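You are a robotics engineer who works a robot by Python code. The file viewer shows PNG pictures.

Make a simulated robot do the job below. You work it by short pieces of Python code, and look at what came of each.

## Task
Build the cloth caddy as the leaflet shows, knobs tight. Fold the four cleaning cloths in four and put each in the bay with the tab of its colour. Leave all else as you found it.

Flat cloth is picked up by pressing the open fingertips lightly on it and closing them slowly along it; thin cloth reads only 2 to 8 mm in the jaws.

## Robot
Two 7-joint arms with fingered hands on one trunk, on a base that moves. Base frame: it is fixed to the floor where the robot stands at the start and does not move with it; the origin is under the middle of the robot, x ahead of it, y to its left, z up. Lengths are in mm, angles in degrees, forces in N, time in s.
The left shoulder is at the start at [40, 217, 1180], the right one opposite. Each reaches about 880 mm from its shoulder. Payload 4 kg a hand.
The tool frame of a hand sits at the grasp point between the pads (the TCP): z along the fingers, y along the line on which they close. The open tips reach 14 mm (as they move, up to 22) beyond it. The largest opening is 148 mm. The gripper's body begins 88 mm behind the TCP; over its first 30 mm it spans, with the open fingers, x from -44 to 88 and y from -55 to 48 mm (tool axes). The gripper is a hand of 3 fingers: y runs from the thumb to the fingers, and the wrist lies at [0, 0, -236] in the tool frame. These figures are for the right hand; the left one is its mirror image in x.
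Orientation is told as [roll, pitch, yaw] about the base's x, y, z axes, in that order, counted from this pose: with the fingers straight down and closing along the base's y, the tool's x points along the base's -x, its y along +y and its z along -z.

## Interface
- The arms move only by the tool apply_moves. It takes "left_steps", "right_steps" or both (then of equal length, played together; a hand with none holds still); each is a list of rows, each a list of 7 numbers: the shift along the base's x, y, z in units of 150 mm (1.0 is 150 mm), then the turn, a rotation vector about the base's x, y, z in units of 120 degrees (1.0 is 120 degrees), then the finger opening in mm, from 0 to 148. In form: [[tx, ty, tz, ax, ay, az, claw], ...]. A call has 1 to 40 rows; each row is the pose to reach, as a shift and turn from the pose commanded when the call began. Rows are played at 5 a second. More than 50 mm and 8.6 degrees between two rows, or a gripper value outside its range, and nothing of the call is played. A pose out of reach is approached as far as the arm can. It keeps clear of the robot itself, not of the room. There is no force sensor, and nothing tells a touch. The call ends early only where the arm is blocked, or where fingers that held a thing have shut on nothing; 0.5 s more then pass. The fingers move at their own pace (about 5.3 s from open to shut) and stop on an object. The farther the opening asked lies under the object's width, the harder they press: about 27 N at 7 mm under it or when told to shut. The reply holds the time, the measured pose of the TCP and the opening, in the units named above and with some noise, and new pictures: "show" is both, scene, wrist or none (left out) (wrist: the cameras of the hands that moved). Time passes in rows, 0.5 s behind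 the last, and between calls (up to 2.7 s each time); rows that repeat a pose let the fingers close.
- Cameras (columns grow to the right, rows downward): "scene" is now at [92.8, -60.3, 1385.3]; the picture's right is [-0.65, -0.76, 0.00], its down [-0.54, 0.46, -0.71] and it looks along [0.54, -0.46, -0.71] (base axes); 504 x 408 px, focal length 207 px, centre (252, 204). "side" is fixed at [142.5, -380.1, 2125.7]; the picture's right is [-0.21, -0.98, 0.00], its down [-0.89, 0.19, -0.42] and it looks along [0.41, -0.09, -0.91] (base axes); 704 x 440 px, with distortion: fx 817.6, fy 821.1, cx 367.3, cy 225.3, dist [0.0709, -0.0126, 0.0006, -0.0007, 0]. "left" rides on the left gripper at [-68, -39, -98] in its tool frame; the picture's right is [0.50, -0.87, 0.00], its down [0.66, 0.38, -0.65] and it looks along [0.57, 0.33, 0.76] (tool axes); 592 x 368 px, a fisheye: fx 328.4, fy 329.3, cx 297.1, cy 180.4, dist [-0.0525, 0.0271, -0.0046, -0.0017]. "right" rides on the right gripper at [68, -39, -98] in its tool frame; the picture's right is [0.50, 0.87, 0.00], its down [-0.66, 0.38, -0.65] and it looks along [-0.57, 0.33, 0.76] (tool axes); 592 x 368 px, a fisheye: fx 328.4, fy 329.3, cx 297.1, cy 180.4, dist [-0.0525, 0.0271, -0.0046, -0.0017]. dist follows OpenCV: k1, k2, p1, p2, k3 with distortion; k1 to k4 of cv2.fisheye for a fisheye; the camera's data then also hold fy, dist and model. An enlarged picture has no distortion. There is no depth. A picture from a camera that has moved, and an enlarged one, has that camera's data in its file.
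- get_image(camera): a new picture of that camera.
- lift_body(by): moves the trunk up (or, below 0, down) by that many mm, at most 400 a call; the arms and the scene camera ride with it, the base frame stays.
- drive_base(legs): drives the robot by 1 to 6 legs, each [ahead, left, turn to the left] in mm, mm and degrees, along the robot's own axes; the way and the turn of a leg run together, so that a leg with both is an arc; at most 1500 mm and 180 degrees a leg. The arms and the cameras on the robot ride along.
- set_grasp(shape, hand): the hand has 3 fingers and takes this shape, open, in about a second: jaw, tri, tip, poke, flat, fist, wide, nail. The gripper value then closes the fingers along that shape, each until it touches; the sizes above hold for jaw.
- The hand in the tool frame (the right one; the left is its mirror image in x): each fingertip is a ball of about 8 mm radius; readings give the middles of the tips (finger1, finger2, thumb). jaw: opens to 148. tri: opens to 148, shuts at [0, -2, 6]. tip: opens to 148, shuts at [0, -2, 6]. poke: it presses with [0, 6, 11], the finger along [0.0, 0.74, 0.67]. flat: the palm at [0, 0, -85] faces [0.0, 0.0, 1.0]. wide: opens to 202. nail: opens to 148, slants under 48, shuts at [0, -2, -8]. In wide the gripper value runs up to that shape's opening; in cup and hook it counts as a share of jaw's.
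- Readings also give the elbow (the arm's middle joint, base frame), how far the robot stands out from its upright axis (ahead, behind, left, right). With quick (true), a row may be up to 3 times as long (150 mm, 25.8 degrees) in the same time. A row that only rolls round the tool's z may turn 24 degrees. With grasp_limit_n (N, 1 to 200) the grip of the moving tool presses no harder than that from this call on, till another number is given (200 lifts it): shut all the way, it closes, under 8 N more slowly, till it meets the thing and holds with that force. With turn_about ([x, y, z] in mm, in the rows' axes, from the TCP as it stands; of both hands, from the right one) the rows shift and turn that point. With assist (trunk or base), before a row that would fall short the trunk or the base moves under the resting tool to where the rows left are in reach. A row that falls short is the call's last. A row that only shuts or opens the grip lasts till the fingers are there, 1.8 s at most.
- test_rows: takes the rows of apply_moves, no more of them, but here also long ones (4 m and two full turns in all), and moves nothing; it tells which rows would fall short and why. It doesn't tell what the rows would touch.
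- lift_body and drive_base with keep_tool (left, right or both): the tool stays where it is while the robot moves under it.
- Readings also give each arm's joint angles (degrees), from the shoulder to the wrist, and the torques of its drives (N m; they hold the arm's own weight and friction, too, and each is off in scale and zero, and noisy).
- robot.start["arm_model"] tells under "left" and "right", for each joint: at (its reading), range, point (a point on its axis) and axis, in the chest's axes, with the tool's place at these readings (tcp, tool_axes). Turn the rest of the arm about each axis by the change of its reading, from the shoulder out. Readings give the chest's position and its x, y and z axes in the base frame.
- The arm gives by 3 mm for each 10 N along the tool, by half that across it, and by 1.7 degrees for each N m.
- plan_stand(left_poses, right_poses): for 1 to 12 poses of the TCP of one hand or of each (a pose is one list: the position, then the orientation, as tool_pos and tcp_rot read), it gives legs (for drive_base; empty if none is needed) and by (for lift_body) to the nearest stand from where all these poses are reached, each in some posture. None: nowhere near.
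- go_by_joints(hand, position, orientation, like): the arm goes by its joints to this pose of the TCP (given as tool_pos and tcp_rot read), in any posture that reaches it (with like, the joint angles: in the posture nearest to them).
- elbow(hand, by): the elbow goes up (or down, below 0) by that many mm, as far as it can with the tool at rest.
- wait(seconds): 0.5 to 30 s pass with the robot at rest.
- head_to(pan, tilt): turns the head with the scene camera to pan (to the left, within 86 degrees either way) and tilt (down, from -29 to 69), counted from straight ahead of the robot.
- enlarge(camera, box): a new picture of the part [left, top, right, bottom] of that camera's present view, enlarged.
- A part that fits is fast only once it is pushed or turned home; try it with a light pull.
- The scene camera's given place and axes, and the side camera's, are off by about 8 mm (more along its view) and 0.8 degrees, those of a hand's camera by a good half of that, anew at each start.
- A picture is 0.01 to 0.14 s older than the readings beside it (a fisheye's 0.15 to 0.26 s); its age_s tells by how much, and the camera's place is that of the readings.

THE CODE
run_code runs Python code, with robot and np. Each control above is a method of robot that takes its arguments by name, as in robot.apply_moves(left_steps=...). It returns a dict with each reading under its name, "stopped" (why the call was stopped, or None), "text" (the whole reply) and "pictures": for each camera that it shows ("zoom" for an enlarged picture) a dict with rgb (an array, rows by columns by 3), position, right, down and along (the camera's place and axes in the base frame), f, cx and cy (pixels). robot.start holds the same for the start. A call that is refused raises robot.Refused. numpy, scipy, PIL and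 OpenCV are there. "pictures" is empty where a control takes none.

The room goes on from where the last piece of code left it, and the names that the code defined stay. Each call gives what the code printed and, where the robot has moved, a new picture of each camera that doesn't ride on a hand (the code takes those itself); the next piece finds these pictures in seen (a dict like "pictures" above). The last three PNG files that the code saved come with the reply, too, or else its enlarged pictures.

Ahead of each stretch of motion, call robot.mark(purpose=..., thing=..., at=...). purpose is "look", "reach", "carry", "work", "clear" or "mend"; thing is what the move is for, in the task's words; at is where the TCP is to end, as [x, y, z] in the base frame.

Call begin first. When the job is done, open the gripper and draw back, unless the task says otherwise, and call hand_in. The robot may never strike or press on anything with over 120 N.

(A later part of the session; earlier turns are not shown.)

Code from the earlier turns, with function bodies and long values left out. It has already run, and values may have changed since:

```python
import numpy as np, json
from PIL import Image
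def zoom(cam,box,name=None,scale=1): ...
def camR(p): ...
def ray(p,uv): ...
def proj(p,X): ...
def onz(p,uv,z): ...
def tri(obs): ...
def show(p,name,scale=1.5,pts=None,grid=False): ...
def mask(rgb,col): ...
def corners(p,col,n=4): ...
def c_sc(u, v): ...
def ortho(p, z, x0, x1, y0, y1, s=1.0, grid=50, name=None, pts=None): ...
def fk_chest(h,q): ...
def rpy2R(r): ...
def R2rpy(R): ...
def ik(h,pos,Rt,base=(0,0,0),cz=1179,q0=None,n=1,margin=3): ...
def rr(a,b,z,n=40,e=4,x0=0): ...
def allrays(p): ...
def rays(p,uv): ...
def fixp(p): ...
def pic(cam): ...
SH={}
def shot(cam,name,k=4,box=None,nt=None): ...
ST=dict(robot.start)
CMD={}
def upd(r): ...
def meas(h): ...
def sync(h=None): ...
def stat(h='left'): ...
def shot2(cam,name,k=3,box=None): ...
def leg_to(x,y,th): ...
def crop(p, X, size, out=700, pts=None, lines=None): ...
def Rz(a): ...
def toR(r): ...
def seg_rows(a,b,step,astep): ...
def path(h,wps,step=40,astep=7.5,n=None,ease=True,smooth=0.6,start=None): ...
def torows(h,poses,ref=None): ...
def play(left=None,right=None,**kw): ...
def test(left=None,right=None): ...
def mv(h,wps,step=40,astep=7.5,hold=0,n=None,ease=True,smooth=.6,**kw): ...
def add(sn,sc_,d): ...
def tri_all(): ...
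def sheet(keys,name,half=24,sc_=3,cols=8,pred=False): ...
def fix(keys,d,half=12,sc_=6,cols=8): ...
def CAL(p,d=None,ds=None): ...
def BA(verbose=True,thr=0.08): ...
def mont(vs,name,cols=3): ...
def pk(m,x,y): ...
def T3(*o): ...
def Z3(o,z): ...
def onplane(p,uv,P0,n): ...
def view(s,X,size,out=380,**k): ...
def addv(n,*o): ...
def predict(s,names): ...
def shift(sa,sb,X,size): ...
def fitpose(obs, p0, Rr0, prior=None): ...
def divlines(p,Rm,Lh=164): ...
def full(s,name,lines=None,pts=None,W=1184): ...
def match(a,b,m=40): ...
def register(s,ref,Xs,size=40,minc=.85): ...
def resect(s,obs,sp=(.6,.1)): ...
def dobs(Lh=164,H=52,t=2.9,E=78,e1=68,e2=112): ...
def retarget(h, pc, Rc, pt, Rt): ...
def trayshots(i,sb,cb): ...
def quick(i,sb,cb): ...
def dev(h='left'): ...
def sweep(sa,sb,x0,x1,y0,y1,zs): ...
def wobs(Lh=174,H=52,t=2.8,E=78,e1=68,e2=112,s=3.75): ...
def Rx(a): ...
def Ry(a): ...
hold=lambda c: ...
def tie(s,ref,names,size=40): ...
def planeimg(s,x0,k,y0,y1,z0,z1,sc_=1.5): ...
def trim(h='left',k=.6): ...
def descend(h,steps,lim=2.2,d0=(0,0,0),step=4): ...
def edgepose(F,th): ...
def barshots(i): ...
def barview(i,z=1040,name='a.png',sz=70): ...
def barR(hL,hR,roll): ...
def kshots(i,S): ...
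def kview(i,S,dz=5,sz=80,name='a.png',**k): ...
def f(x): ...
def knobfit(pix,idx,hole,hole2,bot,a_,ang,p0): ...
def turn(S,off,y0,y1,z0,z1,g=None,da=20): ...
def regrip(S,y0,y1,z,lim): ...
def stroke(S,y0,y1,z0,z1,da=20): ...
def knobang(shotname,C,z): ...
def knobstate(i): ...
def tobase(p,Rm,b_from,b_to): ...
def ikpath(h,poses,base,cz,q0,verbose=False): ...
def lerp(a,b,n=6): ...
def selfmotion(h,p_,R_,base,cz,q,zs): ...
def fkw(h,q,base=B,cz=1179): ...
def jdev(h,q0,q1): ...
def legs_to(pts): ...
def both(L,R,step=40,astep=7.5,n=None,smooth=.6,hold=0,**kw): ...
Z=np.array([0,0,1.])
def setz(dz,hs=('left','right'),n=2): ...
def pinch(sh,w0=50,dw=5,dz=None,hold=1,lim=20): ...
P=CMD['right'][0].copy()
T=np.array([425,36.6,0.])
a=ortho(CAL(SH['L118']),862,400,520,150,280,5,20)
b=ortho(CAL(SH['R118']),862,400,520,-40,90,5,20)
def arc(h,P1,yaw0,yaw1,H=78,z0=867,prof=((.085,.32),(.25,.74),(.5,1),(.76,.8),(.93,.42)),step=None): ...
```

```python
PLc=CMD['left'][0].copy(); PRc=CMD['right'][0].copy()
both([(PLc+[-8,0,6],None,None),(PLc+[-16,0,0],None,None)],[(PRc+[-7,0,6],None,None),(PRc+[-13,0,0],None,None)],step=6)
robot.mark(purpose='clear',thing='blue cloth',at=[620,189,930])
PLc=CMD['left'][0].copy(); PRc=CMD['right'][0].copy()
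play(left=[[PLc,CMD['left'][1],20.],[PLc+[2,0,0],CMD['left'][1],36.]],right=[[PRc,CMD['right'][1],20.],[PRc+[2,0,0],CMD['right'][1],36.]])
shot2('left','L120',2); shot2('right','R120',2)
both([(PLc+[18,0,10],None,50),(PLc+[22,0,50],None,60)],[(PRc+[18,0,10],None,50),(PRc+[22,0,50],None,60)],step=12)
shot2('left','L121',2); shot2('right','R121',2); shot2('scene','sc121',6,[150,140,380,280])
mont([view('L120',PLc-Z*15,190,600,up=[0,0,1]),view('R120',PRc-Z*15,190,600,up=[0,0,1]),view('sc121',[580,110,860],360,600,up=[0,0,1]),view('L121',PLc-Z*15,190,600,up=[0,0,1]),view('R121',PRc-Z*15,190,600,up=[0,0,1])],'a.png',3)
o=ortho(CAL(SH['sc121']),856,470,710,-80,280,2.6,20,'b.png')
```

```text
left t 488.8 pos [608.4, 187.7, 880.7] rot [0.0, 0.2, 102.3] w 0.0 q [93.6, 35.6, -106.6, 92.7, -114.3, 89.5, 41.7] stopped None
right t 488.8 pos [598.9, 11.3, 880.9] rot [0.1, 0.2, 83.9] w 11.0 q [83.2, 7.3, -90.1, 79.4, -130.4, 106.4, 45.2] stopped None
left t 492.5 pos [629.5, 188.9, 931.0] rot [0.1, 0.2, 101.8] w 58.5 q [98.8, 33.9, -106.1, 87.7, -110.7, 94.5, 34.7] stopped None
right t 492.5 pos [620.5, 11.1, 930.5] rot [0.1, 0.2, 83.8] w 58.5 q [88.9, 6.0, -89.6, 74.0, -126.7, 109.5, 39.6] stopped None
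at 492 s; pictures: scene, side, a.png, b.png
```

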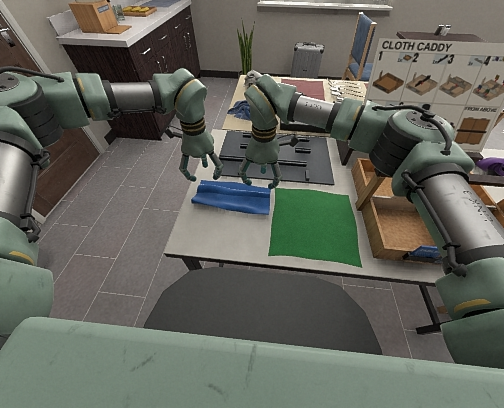

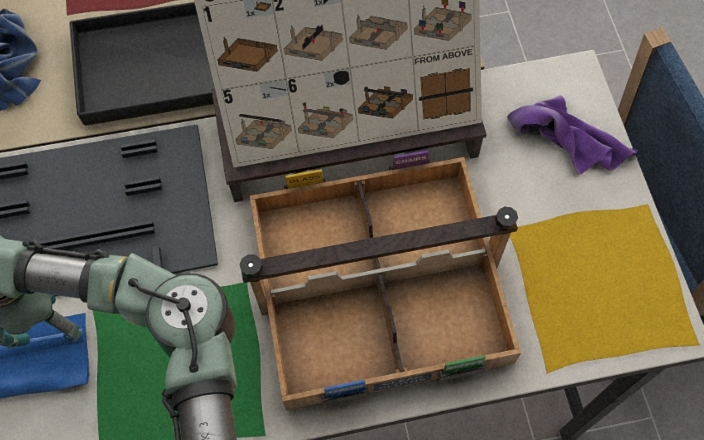

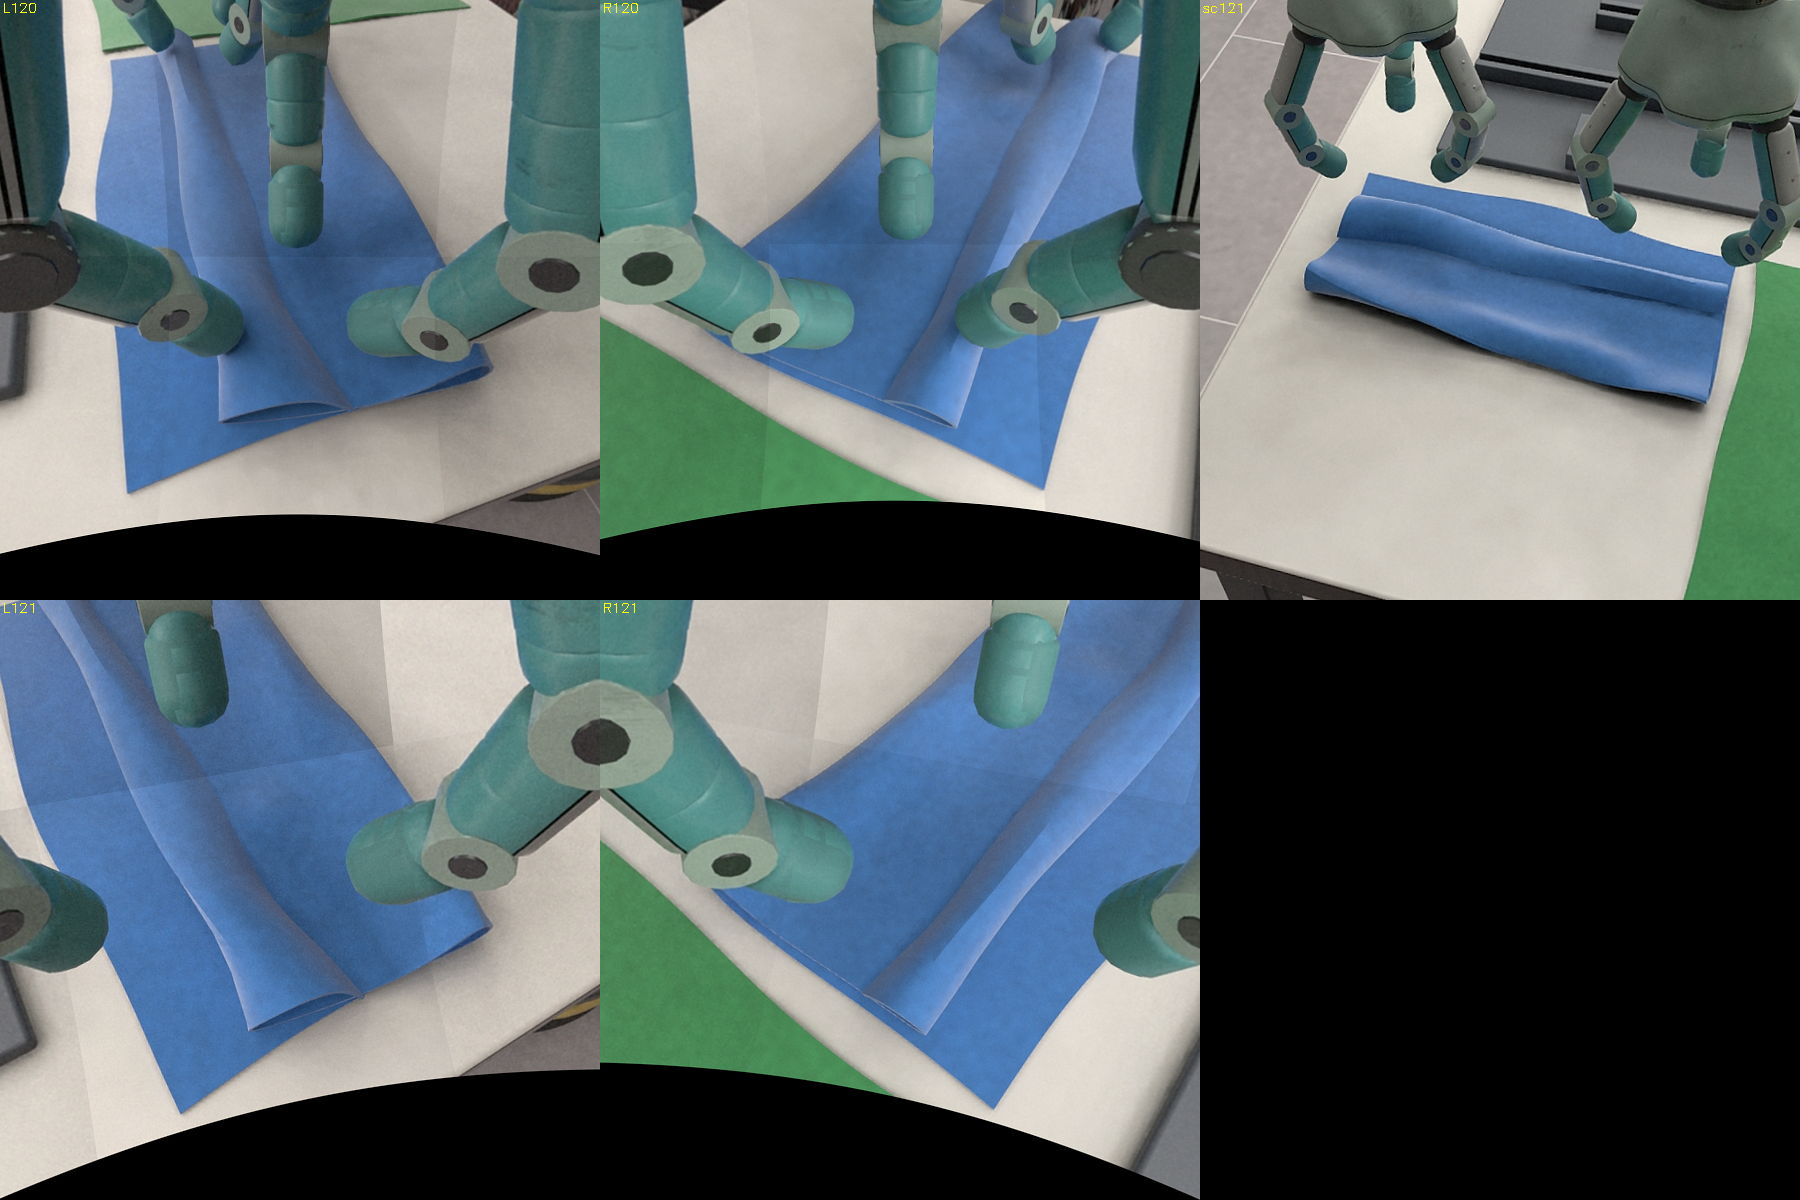

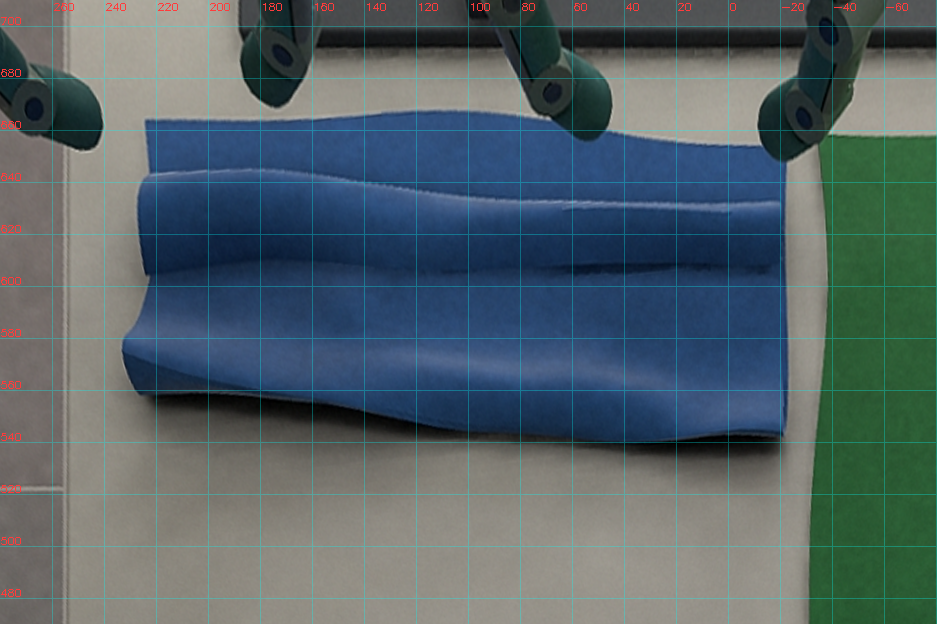

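```python
robot.mark(purpose='work',thing='blue cloth (smooth the edge out)',at=[691,180,876])
Rs=Ry(-10)@toR(88)
zs=875.3
both([((612,182,895),Rs,60),((611,181,zs),Rs,60,10),((650,180,zs),Rs,60,10),((690,179,zs),Rs,60,10),((700,179,915),Rs,60,20)],
     [((611,24,895),Rs,60),((610,23,zs),Rs,60,10),((646,22,zs),Rs,60,10),((683,21,zs),Rs,60,10),((693,21,915),Rs,60,20)],step=20,smooth=.3)
shot2('left','L122',2); shot2('right','R122',2); shot2('scene','sc122',6,[150,140,380,280])
mont([view('L122',[620,200,860],190,600,up=[0,0,1]),view('R122',[610,0,860],190,600,up=[0,0,1]),view('sc122',[580,110,860],360,600,up=[0,0,1])],'a.png',3)
o=ortho(CAL(SH['sc122']),856,470,710,-80,280,2.6,20,'b.png')
```

```text
left t 497.0 pos [699.9, 179.2, 915.3] rot [-10.1, -0.4, 88.2] w 58.5 q [95.8, 29.2, -105.8, 78.4, -115.0, 84.9, 22.7] stopped None
right t 497.0 pos [693.5, 21.9, 915.2] rot [-10.1, -0.4, 88.0] w 58.5 q [87.9, 1.4, -91.5, 61.7, -130.6, 99.2, 33.4] stopped None
at 497 s; pictures: scene, side, a.png, b.png
```

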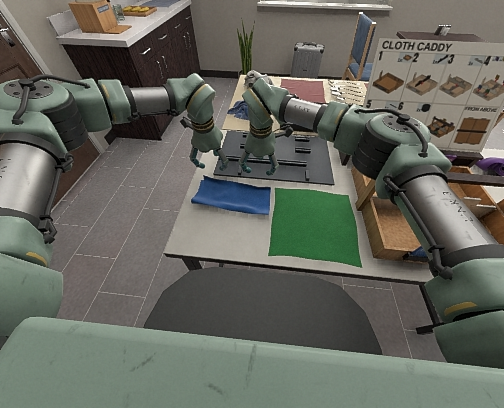

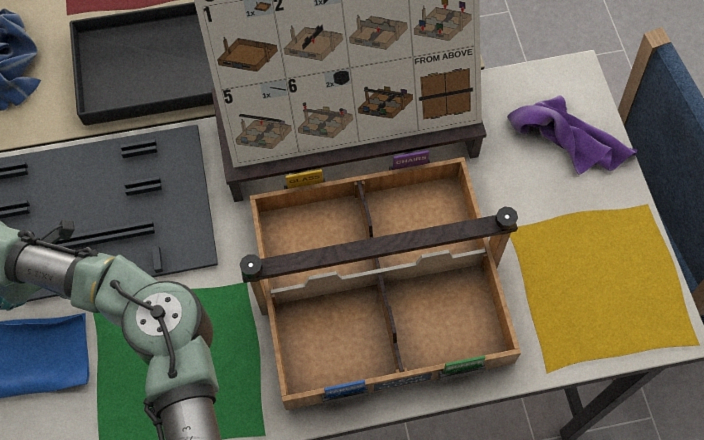

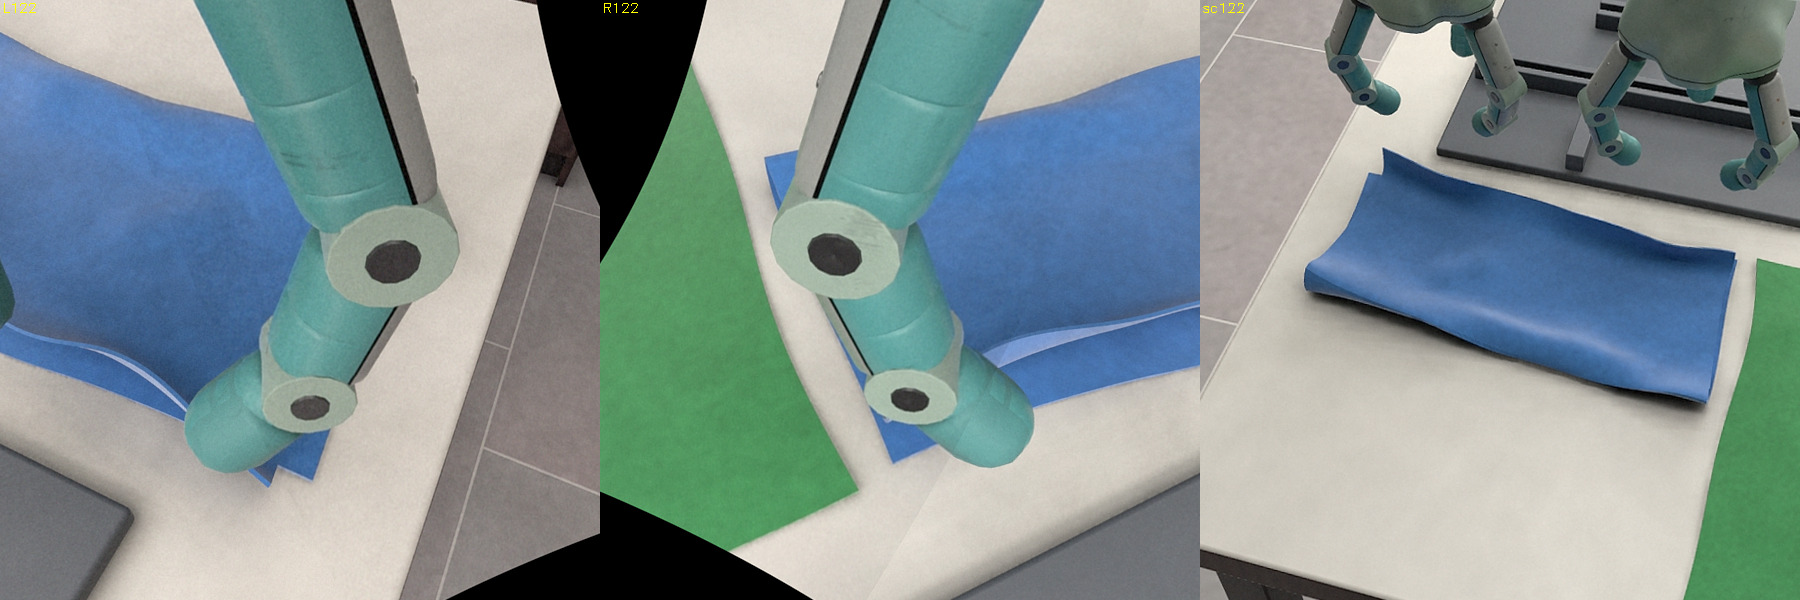

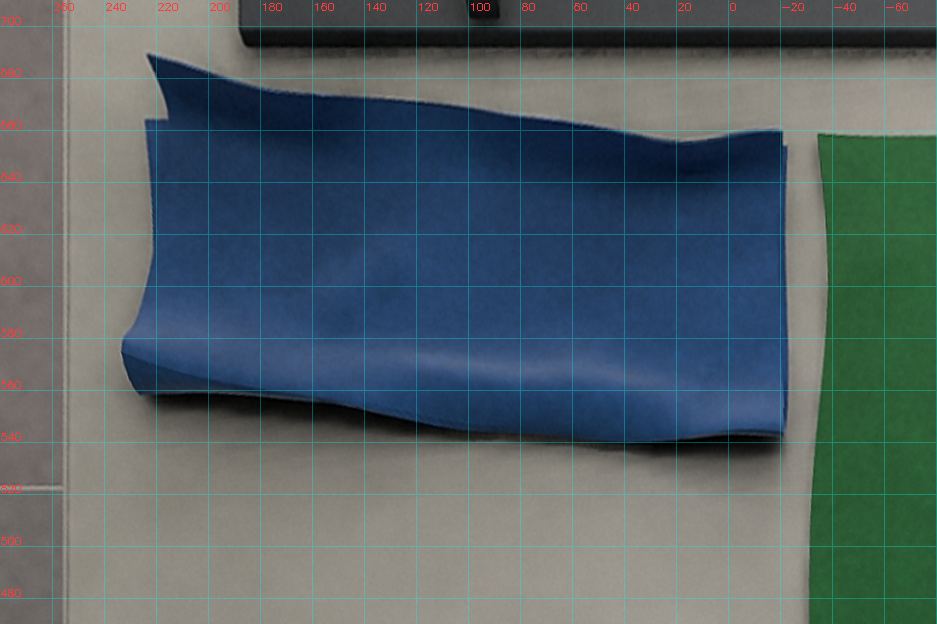

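```python
robot.mark(purpose='reach',thing='blue cloth (left end, second fold)',at=[612,208,864])
T=np.array([612,208.5,0.])
both([((660,200,930),toR(45),60),(T+Z*900,toR(-2),60,25),(T+Z*870,toR(-2),60,12),(T+Z*864.6,toR(-2),60,5)],
     [((640,-80,960),toR(50),60),((590,-150,990),toR(5),60)],step=30,astep=8)
dev('left'); print(ST['right_elbow'])
shot2('left','L123',2)
robot.mark(purpose='work',thing='blue cloth (second fold)',at=[604,20,884])
pinch({'left':(-.7,-21)},w0=60)
shot2('left','L124',2); shot2('scene','sc124',6,[150,140,380,280])
mont([view('L123',T+Z*856,170,600,up=[0,0,1]),view('L124',CMD['left'][0]-Z*8,170,600,up=[0,0,1]),view('sc124',[600,150,860],260,600,up=[0,0,1])],'a.png',3)
```

```text
left t 501.9 pos [612.6, 207.8, 866.6] rot [-0.1, 0.1, -2.0] w 60.0 q [97.2, 35.6, -115.7, 90.7, -107.2, 80.9, -63.1] stopped None
right t 501.9 pos [590.2, -148.9, 989.7] rot [0.0, -0.2, 5.1] w 58.5 q [87.3, 30.3, -76.4, 97.4, -136.9, 128.0, 106.5] stopped None
dev [ 0.6 -0.7  2. ] [-0.1  0.1  0. ] tq [14.95, 0.14, 5.26, -0.47, -0.19, -0.17, -0.03]
[452.0, -388.0, 1169.0]
left t 504.9 pos [611.3, 187.1, 866.5] rot [-0.1, -0.1, -1.9] w 15.8 q [96.9, 33.4, -115.1, 91.1, -107.7, 81.0, -60.3] stopped None
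dev [ 0.  -0.4  1.9] [-0.1 -0.1  0.1] tq [14.67, -1.33, 4.99, 0.48, 0.11, -0.15, 0.09]
[[-3.6, -7.2, 4.9], [5.4, -9.7, 4.7], [0.2, -22.7, 2.4]]
at 505 s; pictures: scene, side, a.png
```

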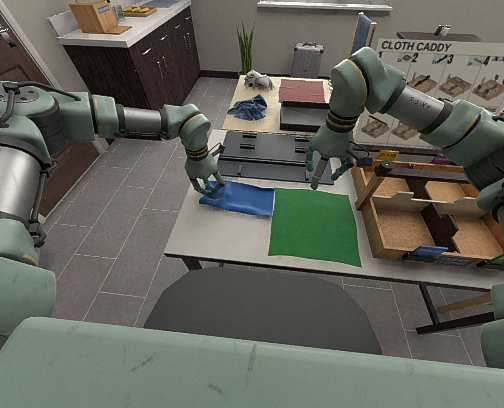

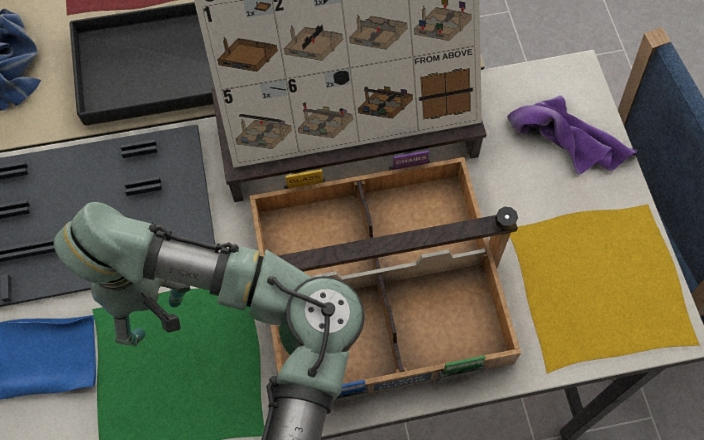

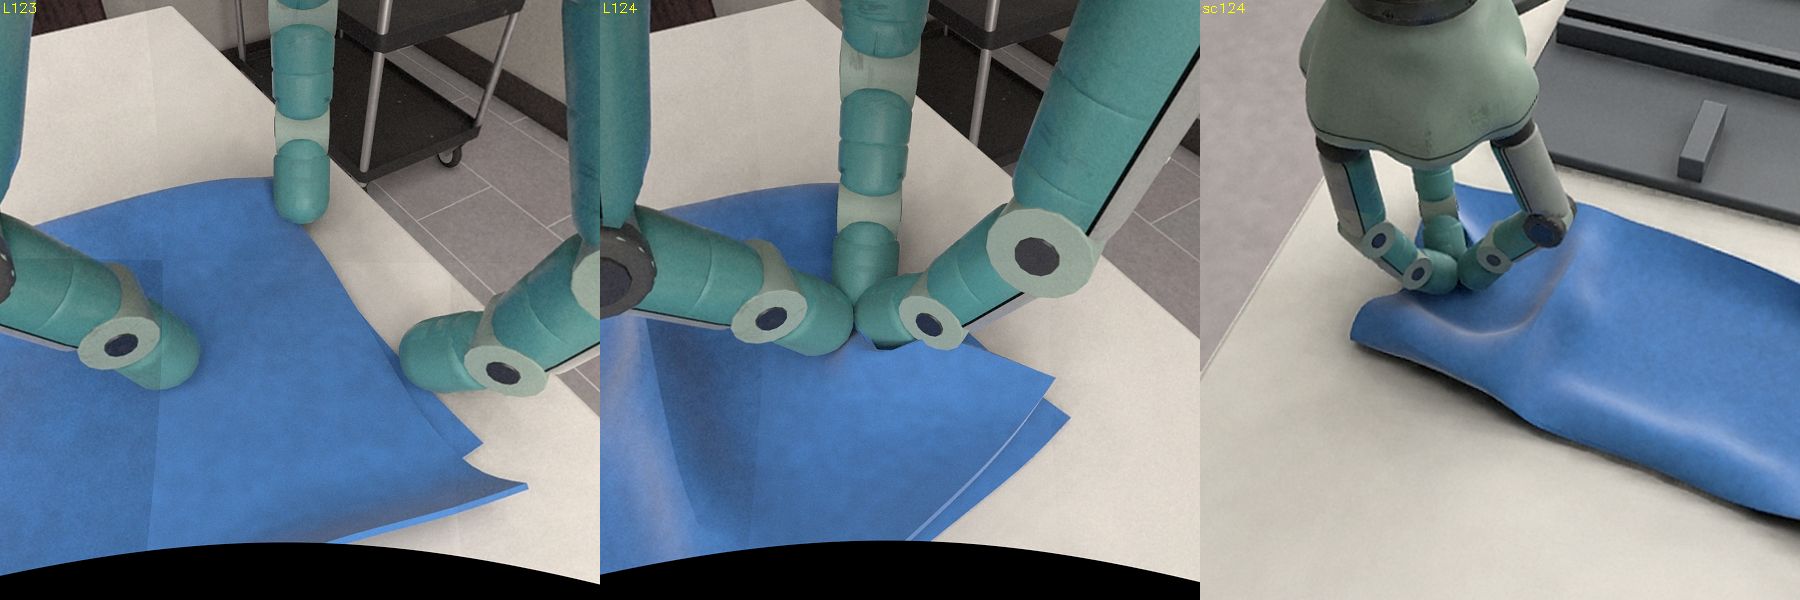

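```python
shot2('left','L125',4); shot2('right','R125',3)
p,Rm=meas('left'); X=p+Rm@[0,-14,8]
mont([view('L125',X,75,700,up=[0,0,1]),view('sc124',X,110,700,up=[0,0,1]),view('R125',X,150,700,up=[0,0,1])],'a.png',3)
o=ortho(CAL(SH['sc124']),856,470,710,-80,280,2.6,20,'b.png')
```

```text
at 505 s; pictures: b.png
```

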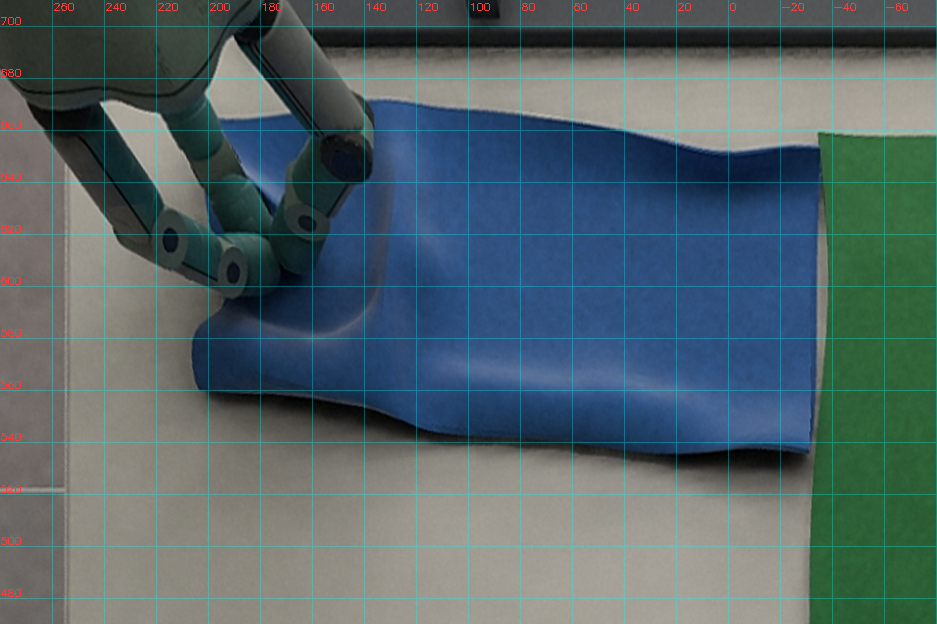

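View /tmp/a.png

```text
The path /tmp/a.png does not exist. Please provide a valid path.
```

```python
import os; print(os.getcwd())
mont([view('L125',X,75,700,up=[0,0,1]),view('sc124',X,110,700,up=[0,0,1]),view('R125',X,150,700,up=[0,0,1])],'c.png',3)
```

```text
/workdir/runs/start0
at 505 s; pictures: none, as the robot has not moved
```

```python
mont([view('L125',X,75,600,up=[0,0,1]),view('sc124',X,110,600,up=[0,0,1]),view('R125',X,150,600,up=[0,0,1])],'c.png',3)
```

```text
at 505 s; pictures: c.png
```

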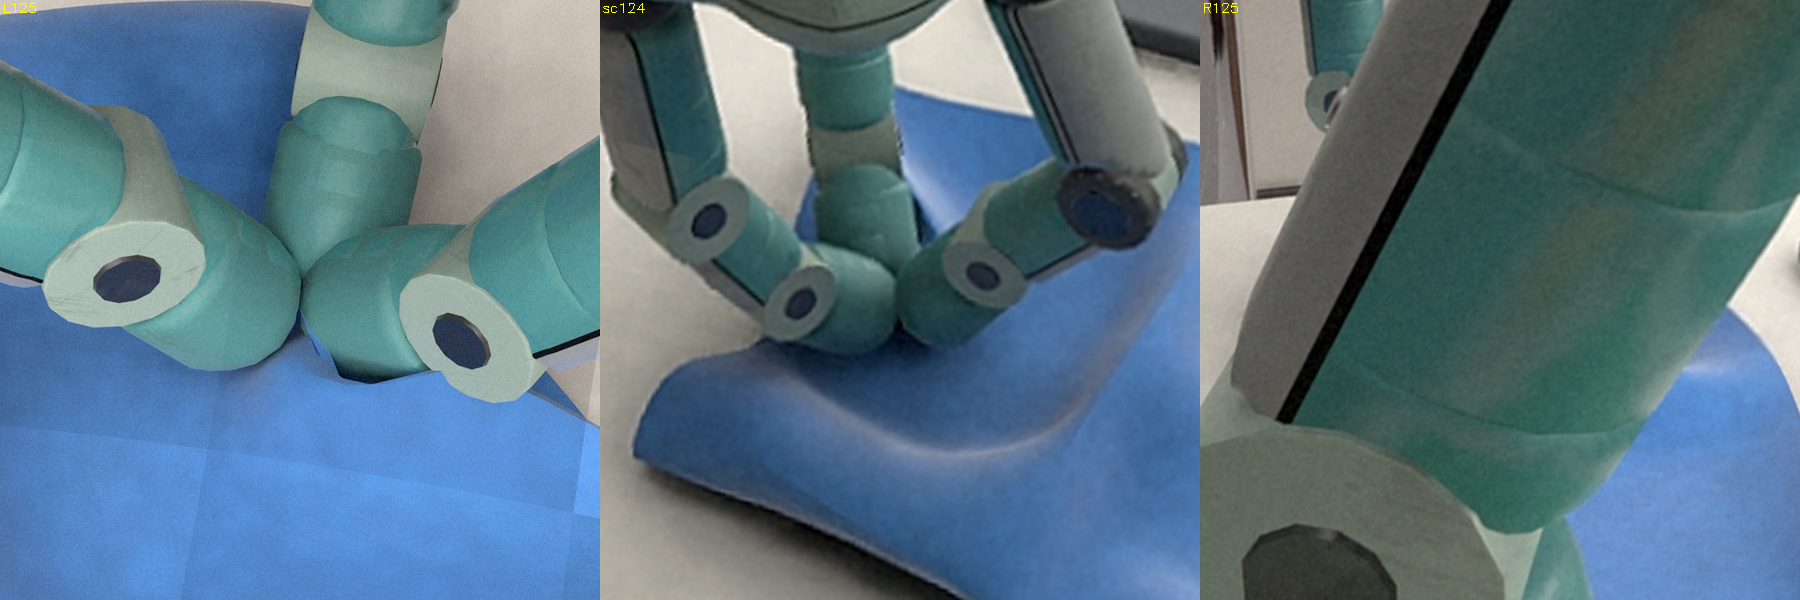

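```python
robot.mark(purpose='mend',thing='blue cloth (draw it flat)',at=[612,212,866])
P=CMD['left'][0].copy()
mv('left',[(P+[0,24,0.5],None,None,7)],smooth=0)
P=CMD['left'][0].copy()
play(left=[[P+[0,0,2],CMD['left'][1],22.],[P+[0,2,10],CMD['left'][1],30.]])
robot.mark(purpose='clear',thing='blue cloth',at=[560,290,990])
mv('left',[(P+[0,10,50],None,45),((560,300,990),toR(30),60)],step=35)
shot2('scene','sc126',6,[150,140,380,280])
o=ortho(CAL(SH['sc126']),856,470,710,-80,280,2.6,20,'b.png')
```

```text
left t 506.6 pos [611.3, 209.9, 866.5] rot [-0.2, 0.0, -2.0] w 15.2 q [97.2, 36.1, -115.6, 91.1, -107.4, 80.8, -63.1] stopped None
left t 510.0 pos [560.0, 299.9, 989.6] rot [-0.1, 0.1, 29.9] w 59.2 q [114.2, 52.3, -115.8, 102.7, -106.5, 96.7, -44.0] stopped None
at 510 s; pictures: scene, side, b.png
```

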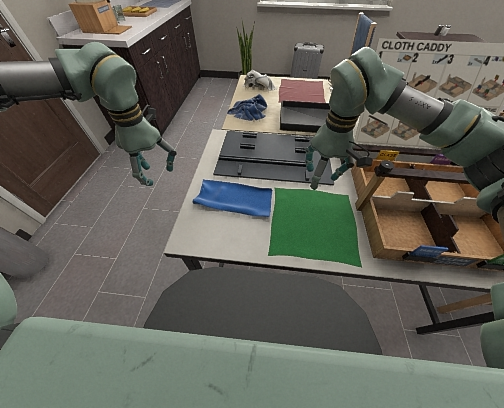

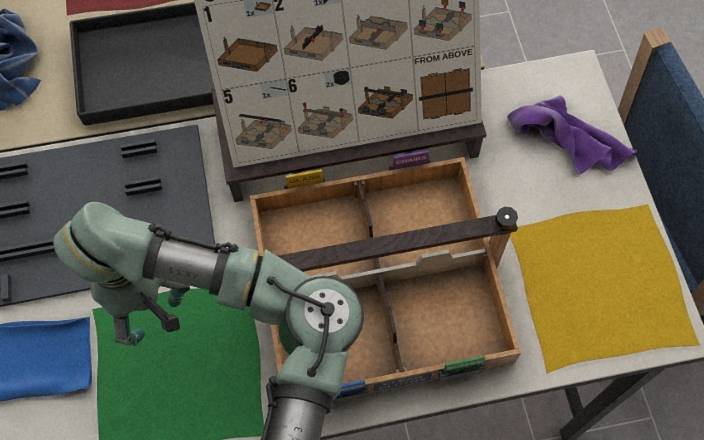

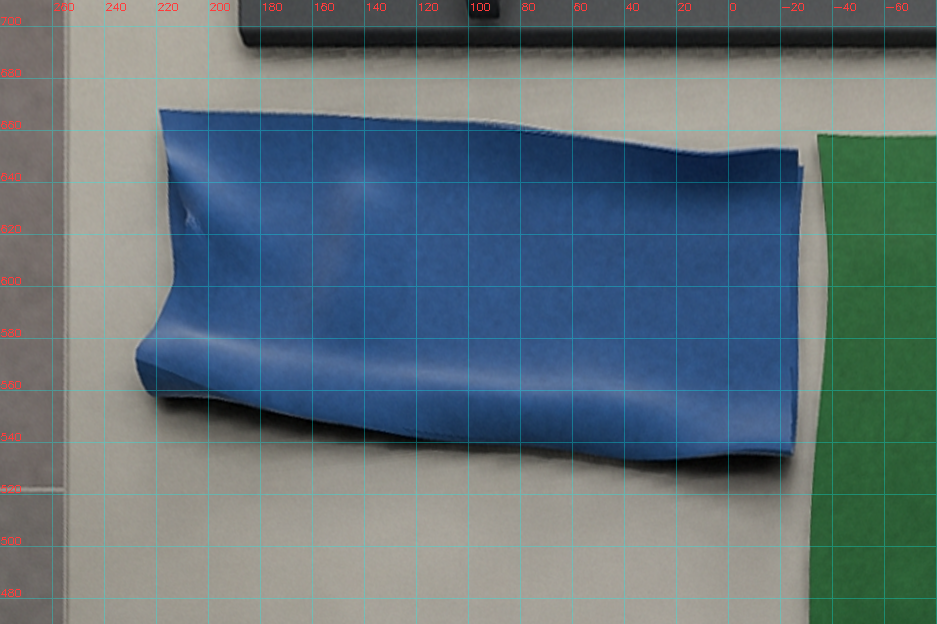

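```python
robot.mark(purpose='reach',thing='blue cloth (middle line)',at=[600,109,865])
T=np.array([600.5,108.5,0.])
mv('right',[((598,60,930),toR(-2),90),(T+Z*890,toR(-4),96,20),(T+Z*870,toR(-4),96,10),(T+Z*864.6,toR(-4),96,4)],step=35); dev('right'); print(ST['right_fingertips'])
shot2('right','R127',2); shot2('scene','sc127',6,[150,140,380,280])
mont([view('R127',T+Z*856,200,700,up=[0,0,1]),view('sc127',[600,100,860],300,700,up=[0,0,1])],'a.png',2)
```

```text
right t 513.2 pos [600.3, 110.4, 866.4] rot [-0.1, 0.0, -4.0] w 96.8 q [78.1, -9.4, -83.5, 59.4, -140.7, 111.0, 126.7] stopped None
dev [-0.2  1.9  1.8] [-0.1  0.   0. ] tq [20.37, -1.79, 6.46, 1.02, -0.16, 0.02, 0.35]
[[47.8, 27.7, 6.1], [-49.0, 27.4, 6.0], [0.5, -55.5, 6.3]]
at 513 s; pictures: scene, side, a.png
```

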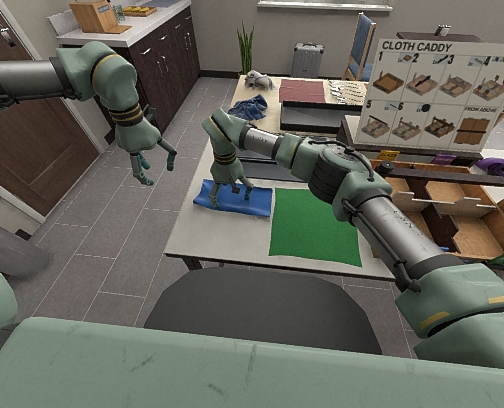

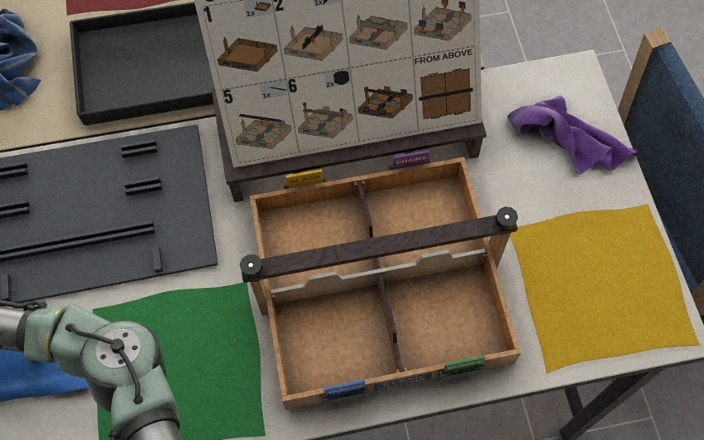

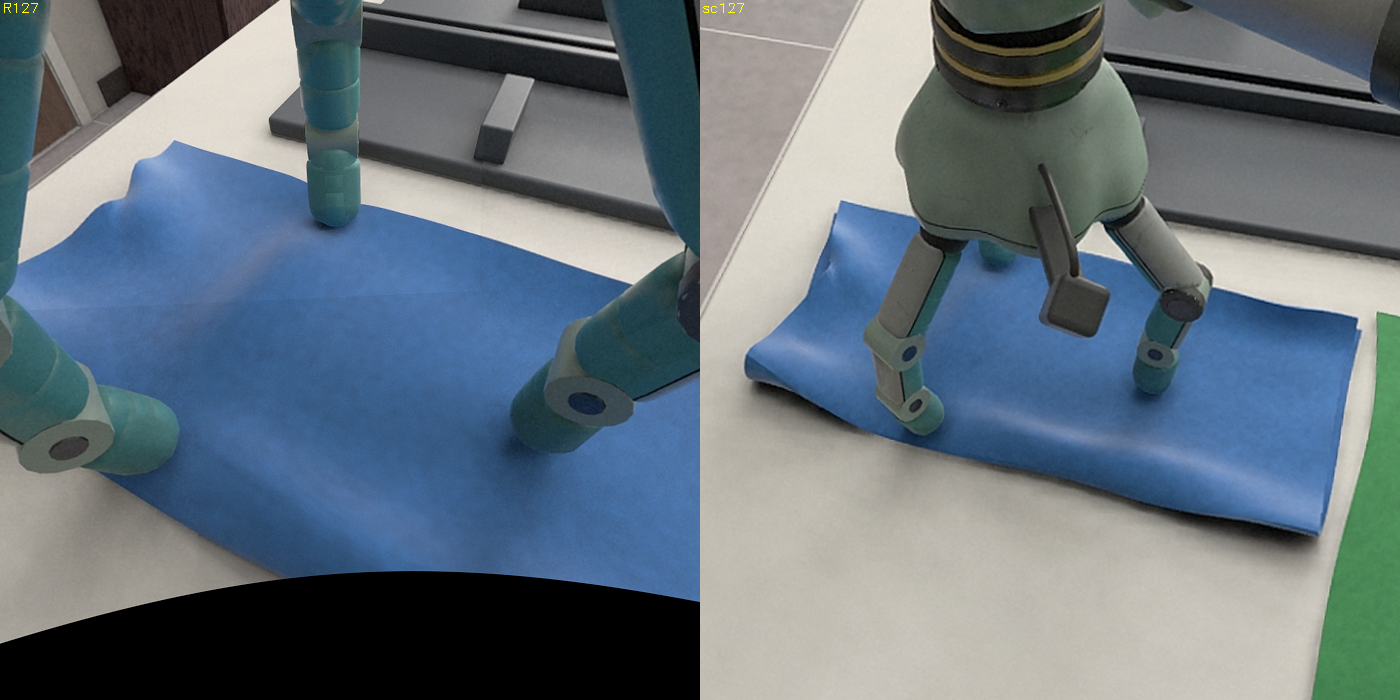

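```python
shot2('scene','s128',3,[150,140,380,280]); shot2('side','d128',3); shot2('right','r128',2)
full('s128','a.png',W=1100); full('d128','b.png',W=1400); full('r128','c.png',W=1100)
stat('right'); dev('right'); print(ST['right_fingertips'])
```

```text
right t 513.2 pos [600.3, 110.4, 866.4] rot [-0.1, 0.0, -4.0] w 96.8 q [78.1, -9.4, -83.5, 59.4, -140.7, 111.0, 126.7] stopped None
dev [-0.2  1.9  1.8] [-0.1  0.   0. ] tq [20.37, -1.79, 6.46, 1.02, -0.16, 0.02, 0.35]
[[47.8, 27.7, 6.1], [-49.0, 27.4, 6.0], [0.5, -55.5, 6.3]]
at 513 s; pictures: a.png, b.png, c.png
```

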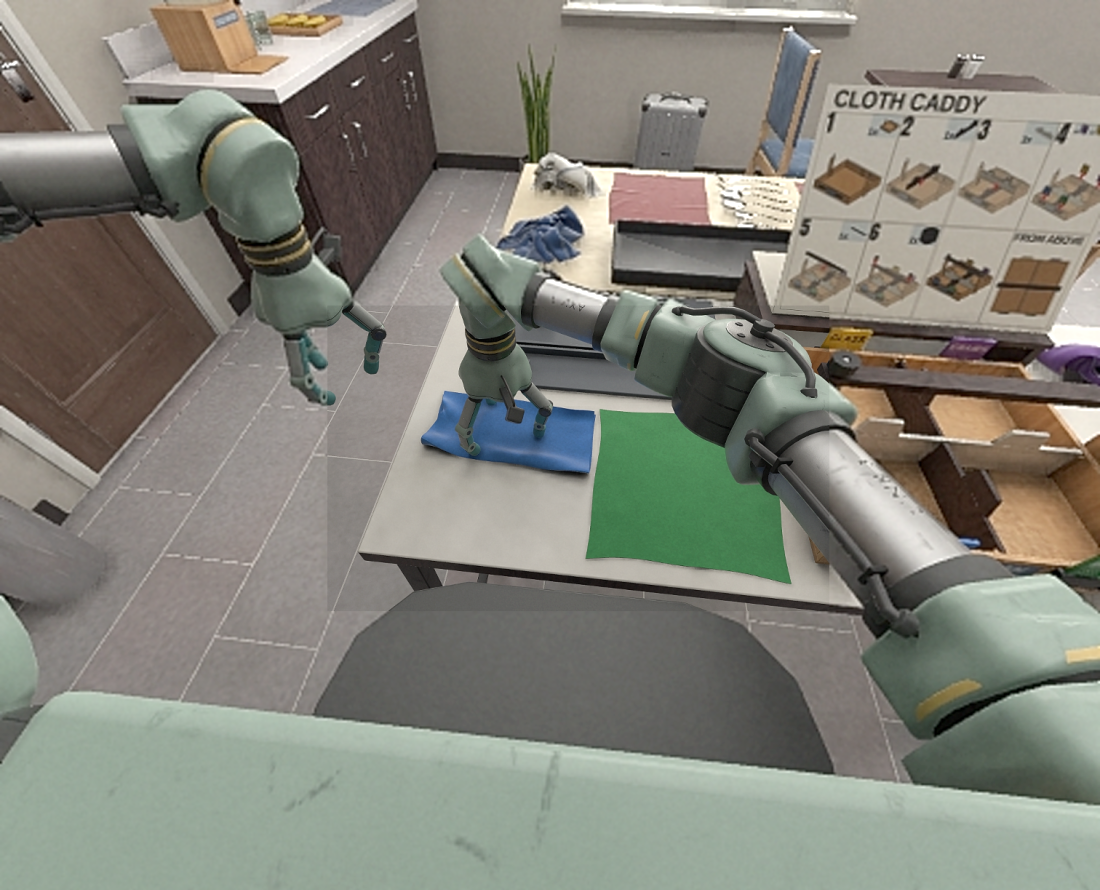

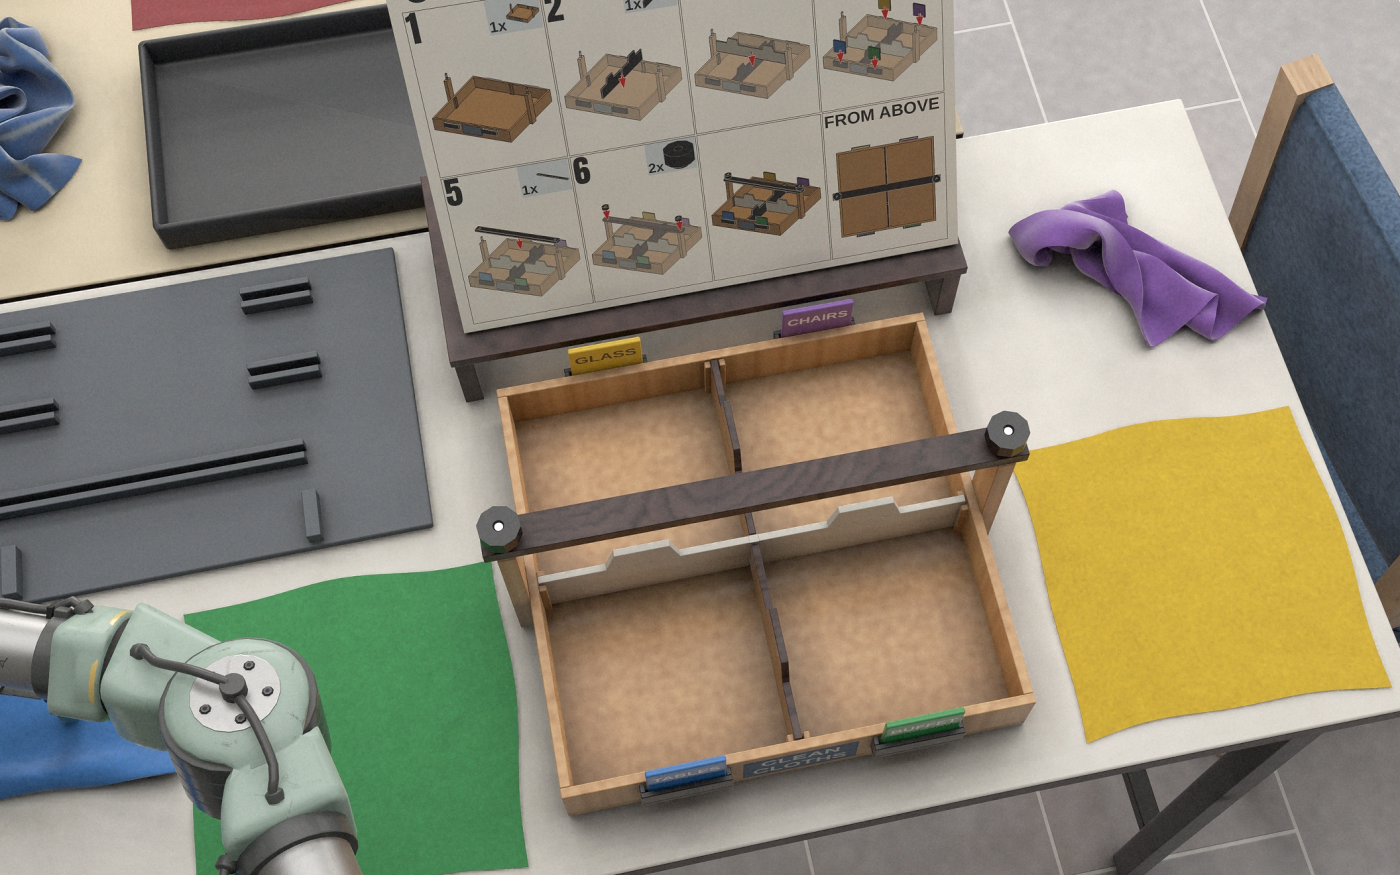

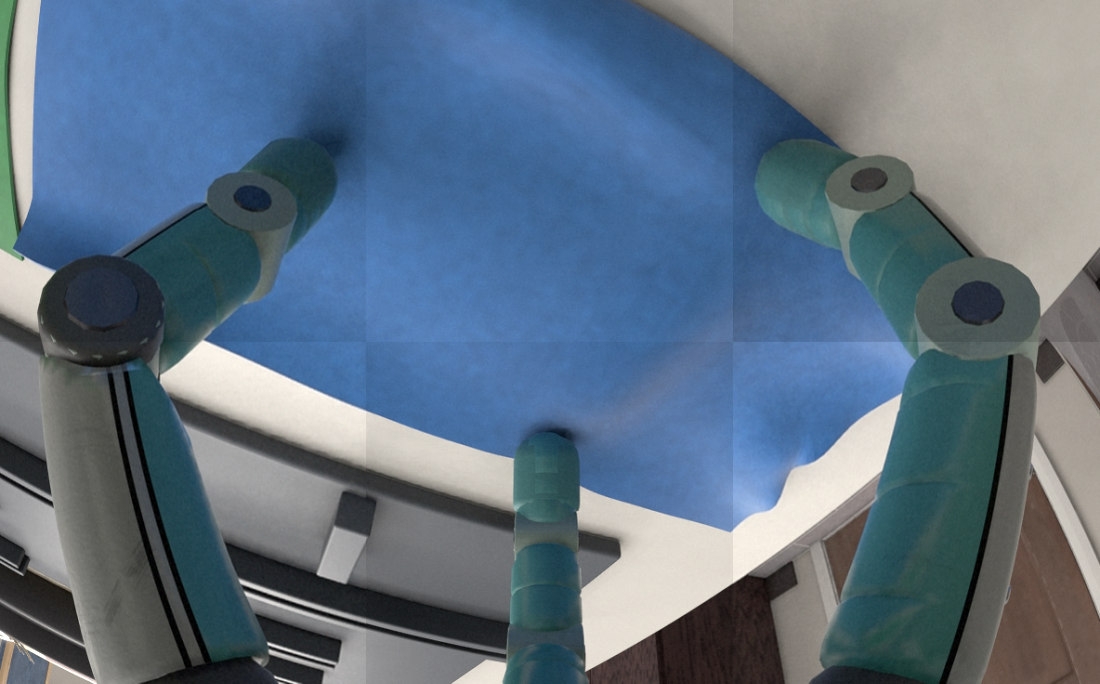

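```python
robot.mark(purpose='work',thing='blue cloth: pinch its middle line for the second fold',at=[600,96,865])
pinch({'right':(-0.8,-12)},w0=96,dw=3.2)
shot2('scene','s129',3,[150,140,380,280]); shot2('right','r129',2)
full('r129','c.png',W=1100)
mont([view('s129',[600,95,860],330,700)],'a.png',1)
```

```text
right t 524.2 pos [599.7, 99.1, 865.6] rot [-0.1, 0.1, -4.0] w 18.8 q [77.9, -7.3, -83.6, 62.2, -140.7, 111.3, 127.2] stopped None
dev [0.  2.6 1. ] [-0.1  0.1  0. ] tq [20.52, -1.03, 5.98, 0.95, -0.12, 0.13, 0.34]
[[7.9, 3.4, 2.4], [-8.5, 4.5, 2.3], [-0.6, -11.2, 3.4]]
at 524 s; pictures: scene, side, c.png, a.png
```

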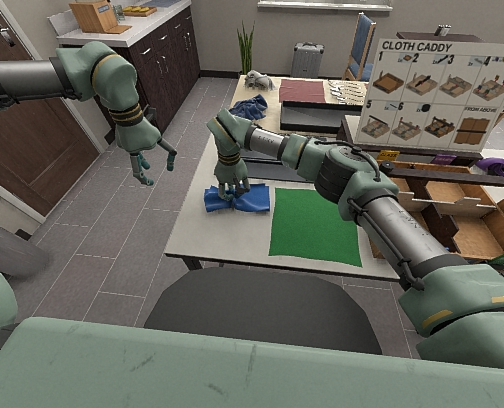

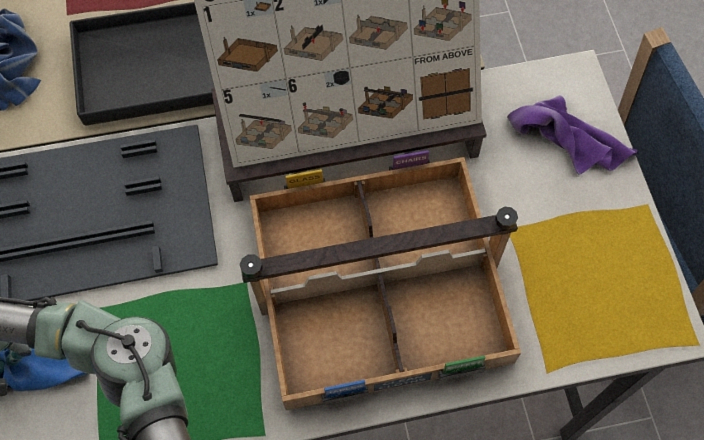

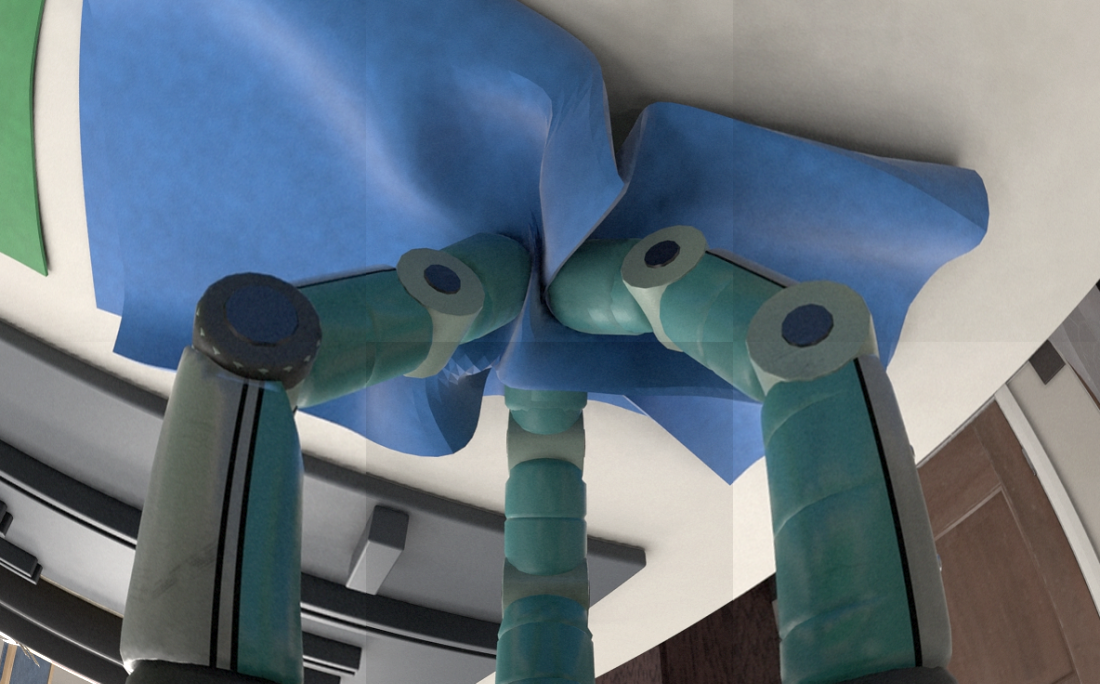

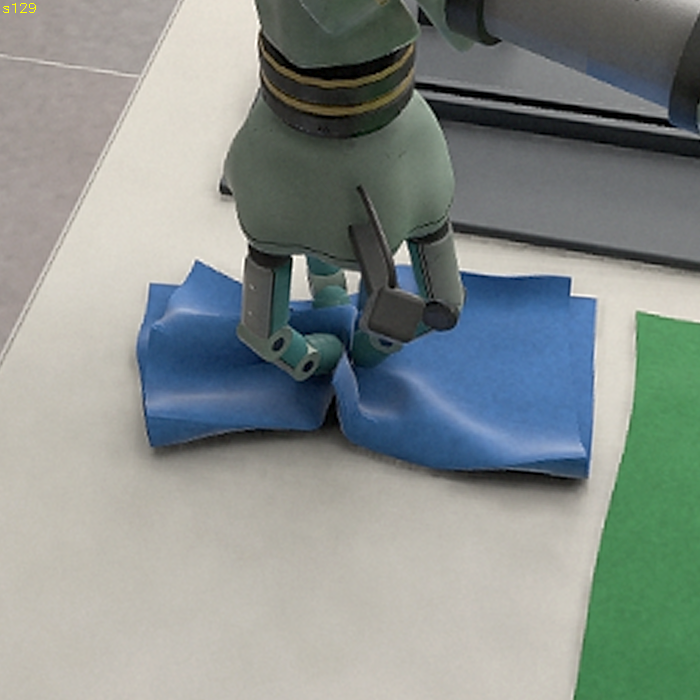

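```python
a=ortho(CAL(SH['s128']),856,480,720,-80,260,2.4,50); b=ortho(CAL(SH['s129']),856,480,720,-80,260,2.4,50)
Image.fromarray(np.hstack([a,b])).save('b.png')
a=ortho(CAL(SH['r128']),856,480,720,-80,260,2.4,50); b=ortho(CAL(SH['r129']),856,480,720,-80,260,2.4,50)
Image.fromarray(np.hstack([a,b])).save('a.png')
```

```text
at 524 s; pictures: b.png, a.png
```

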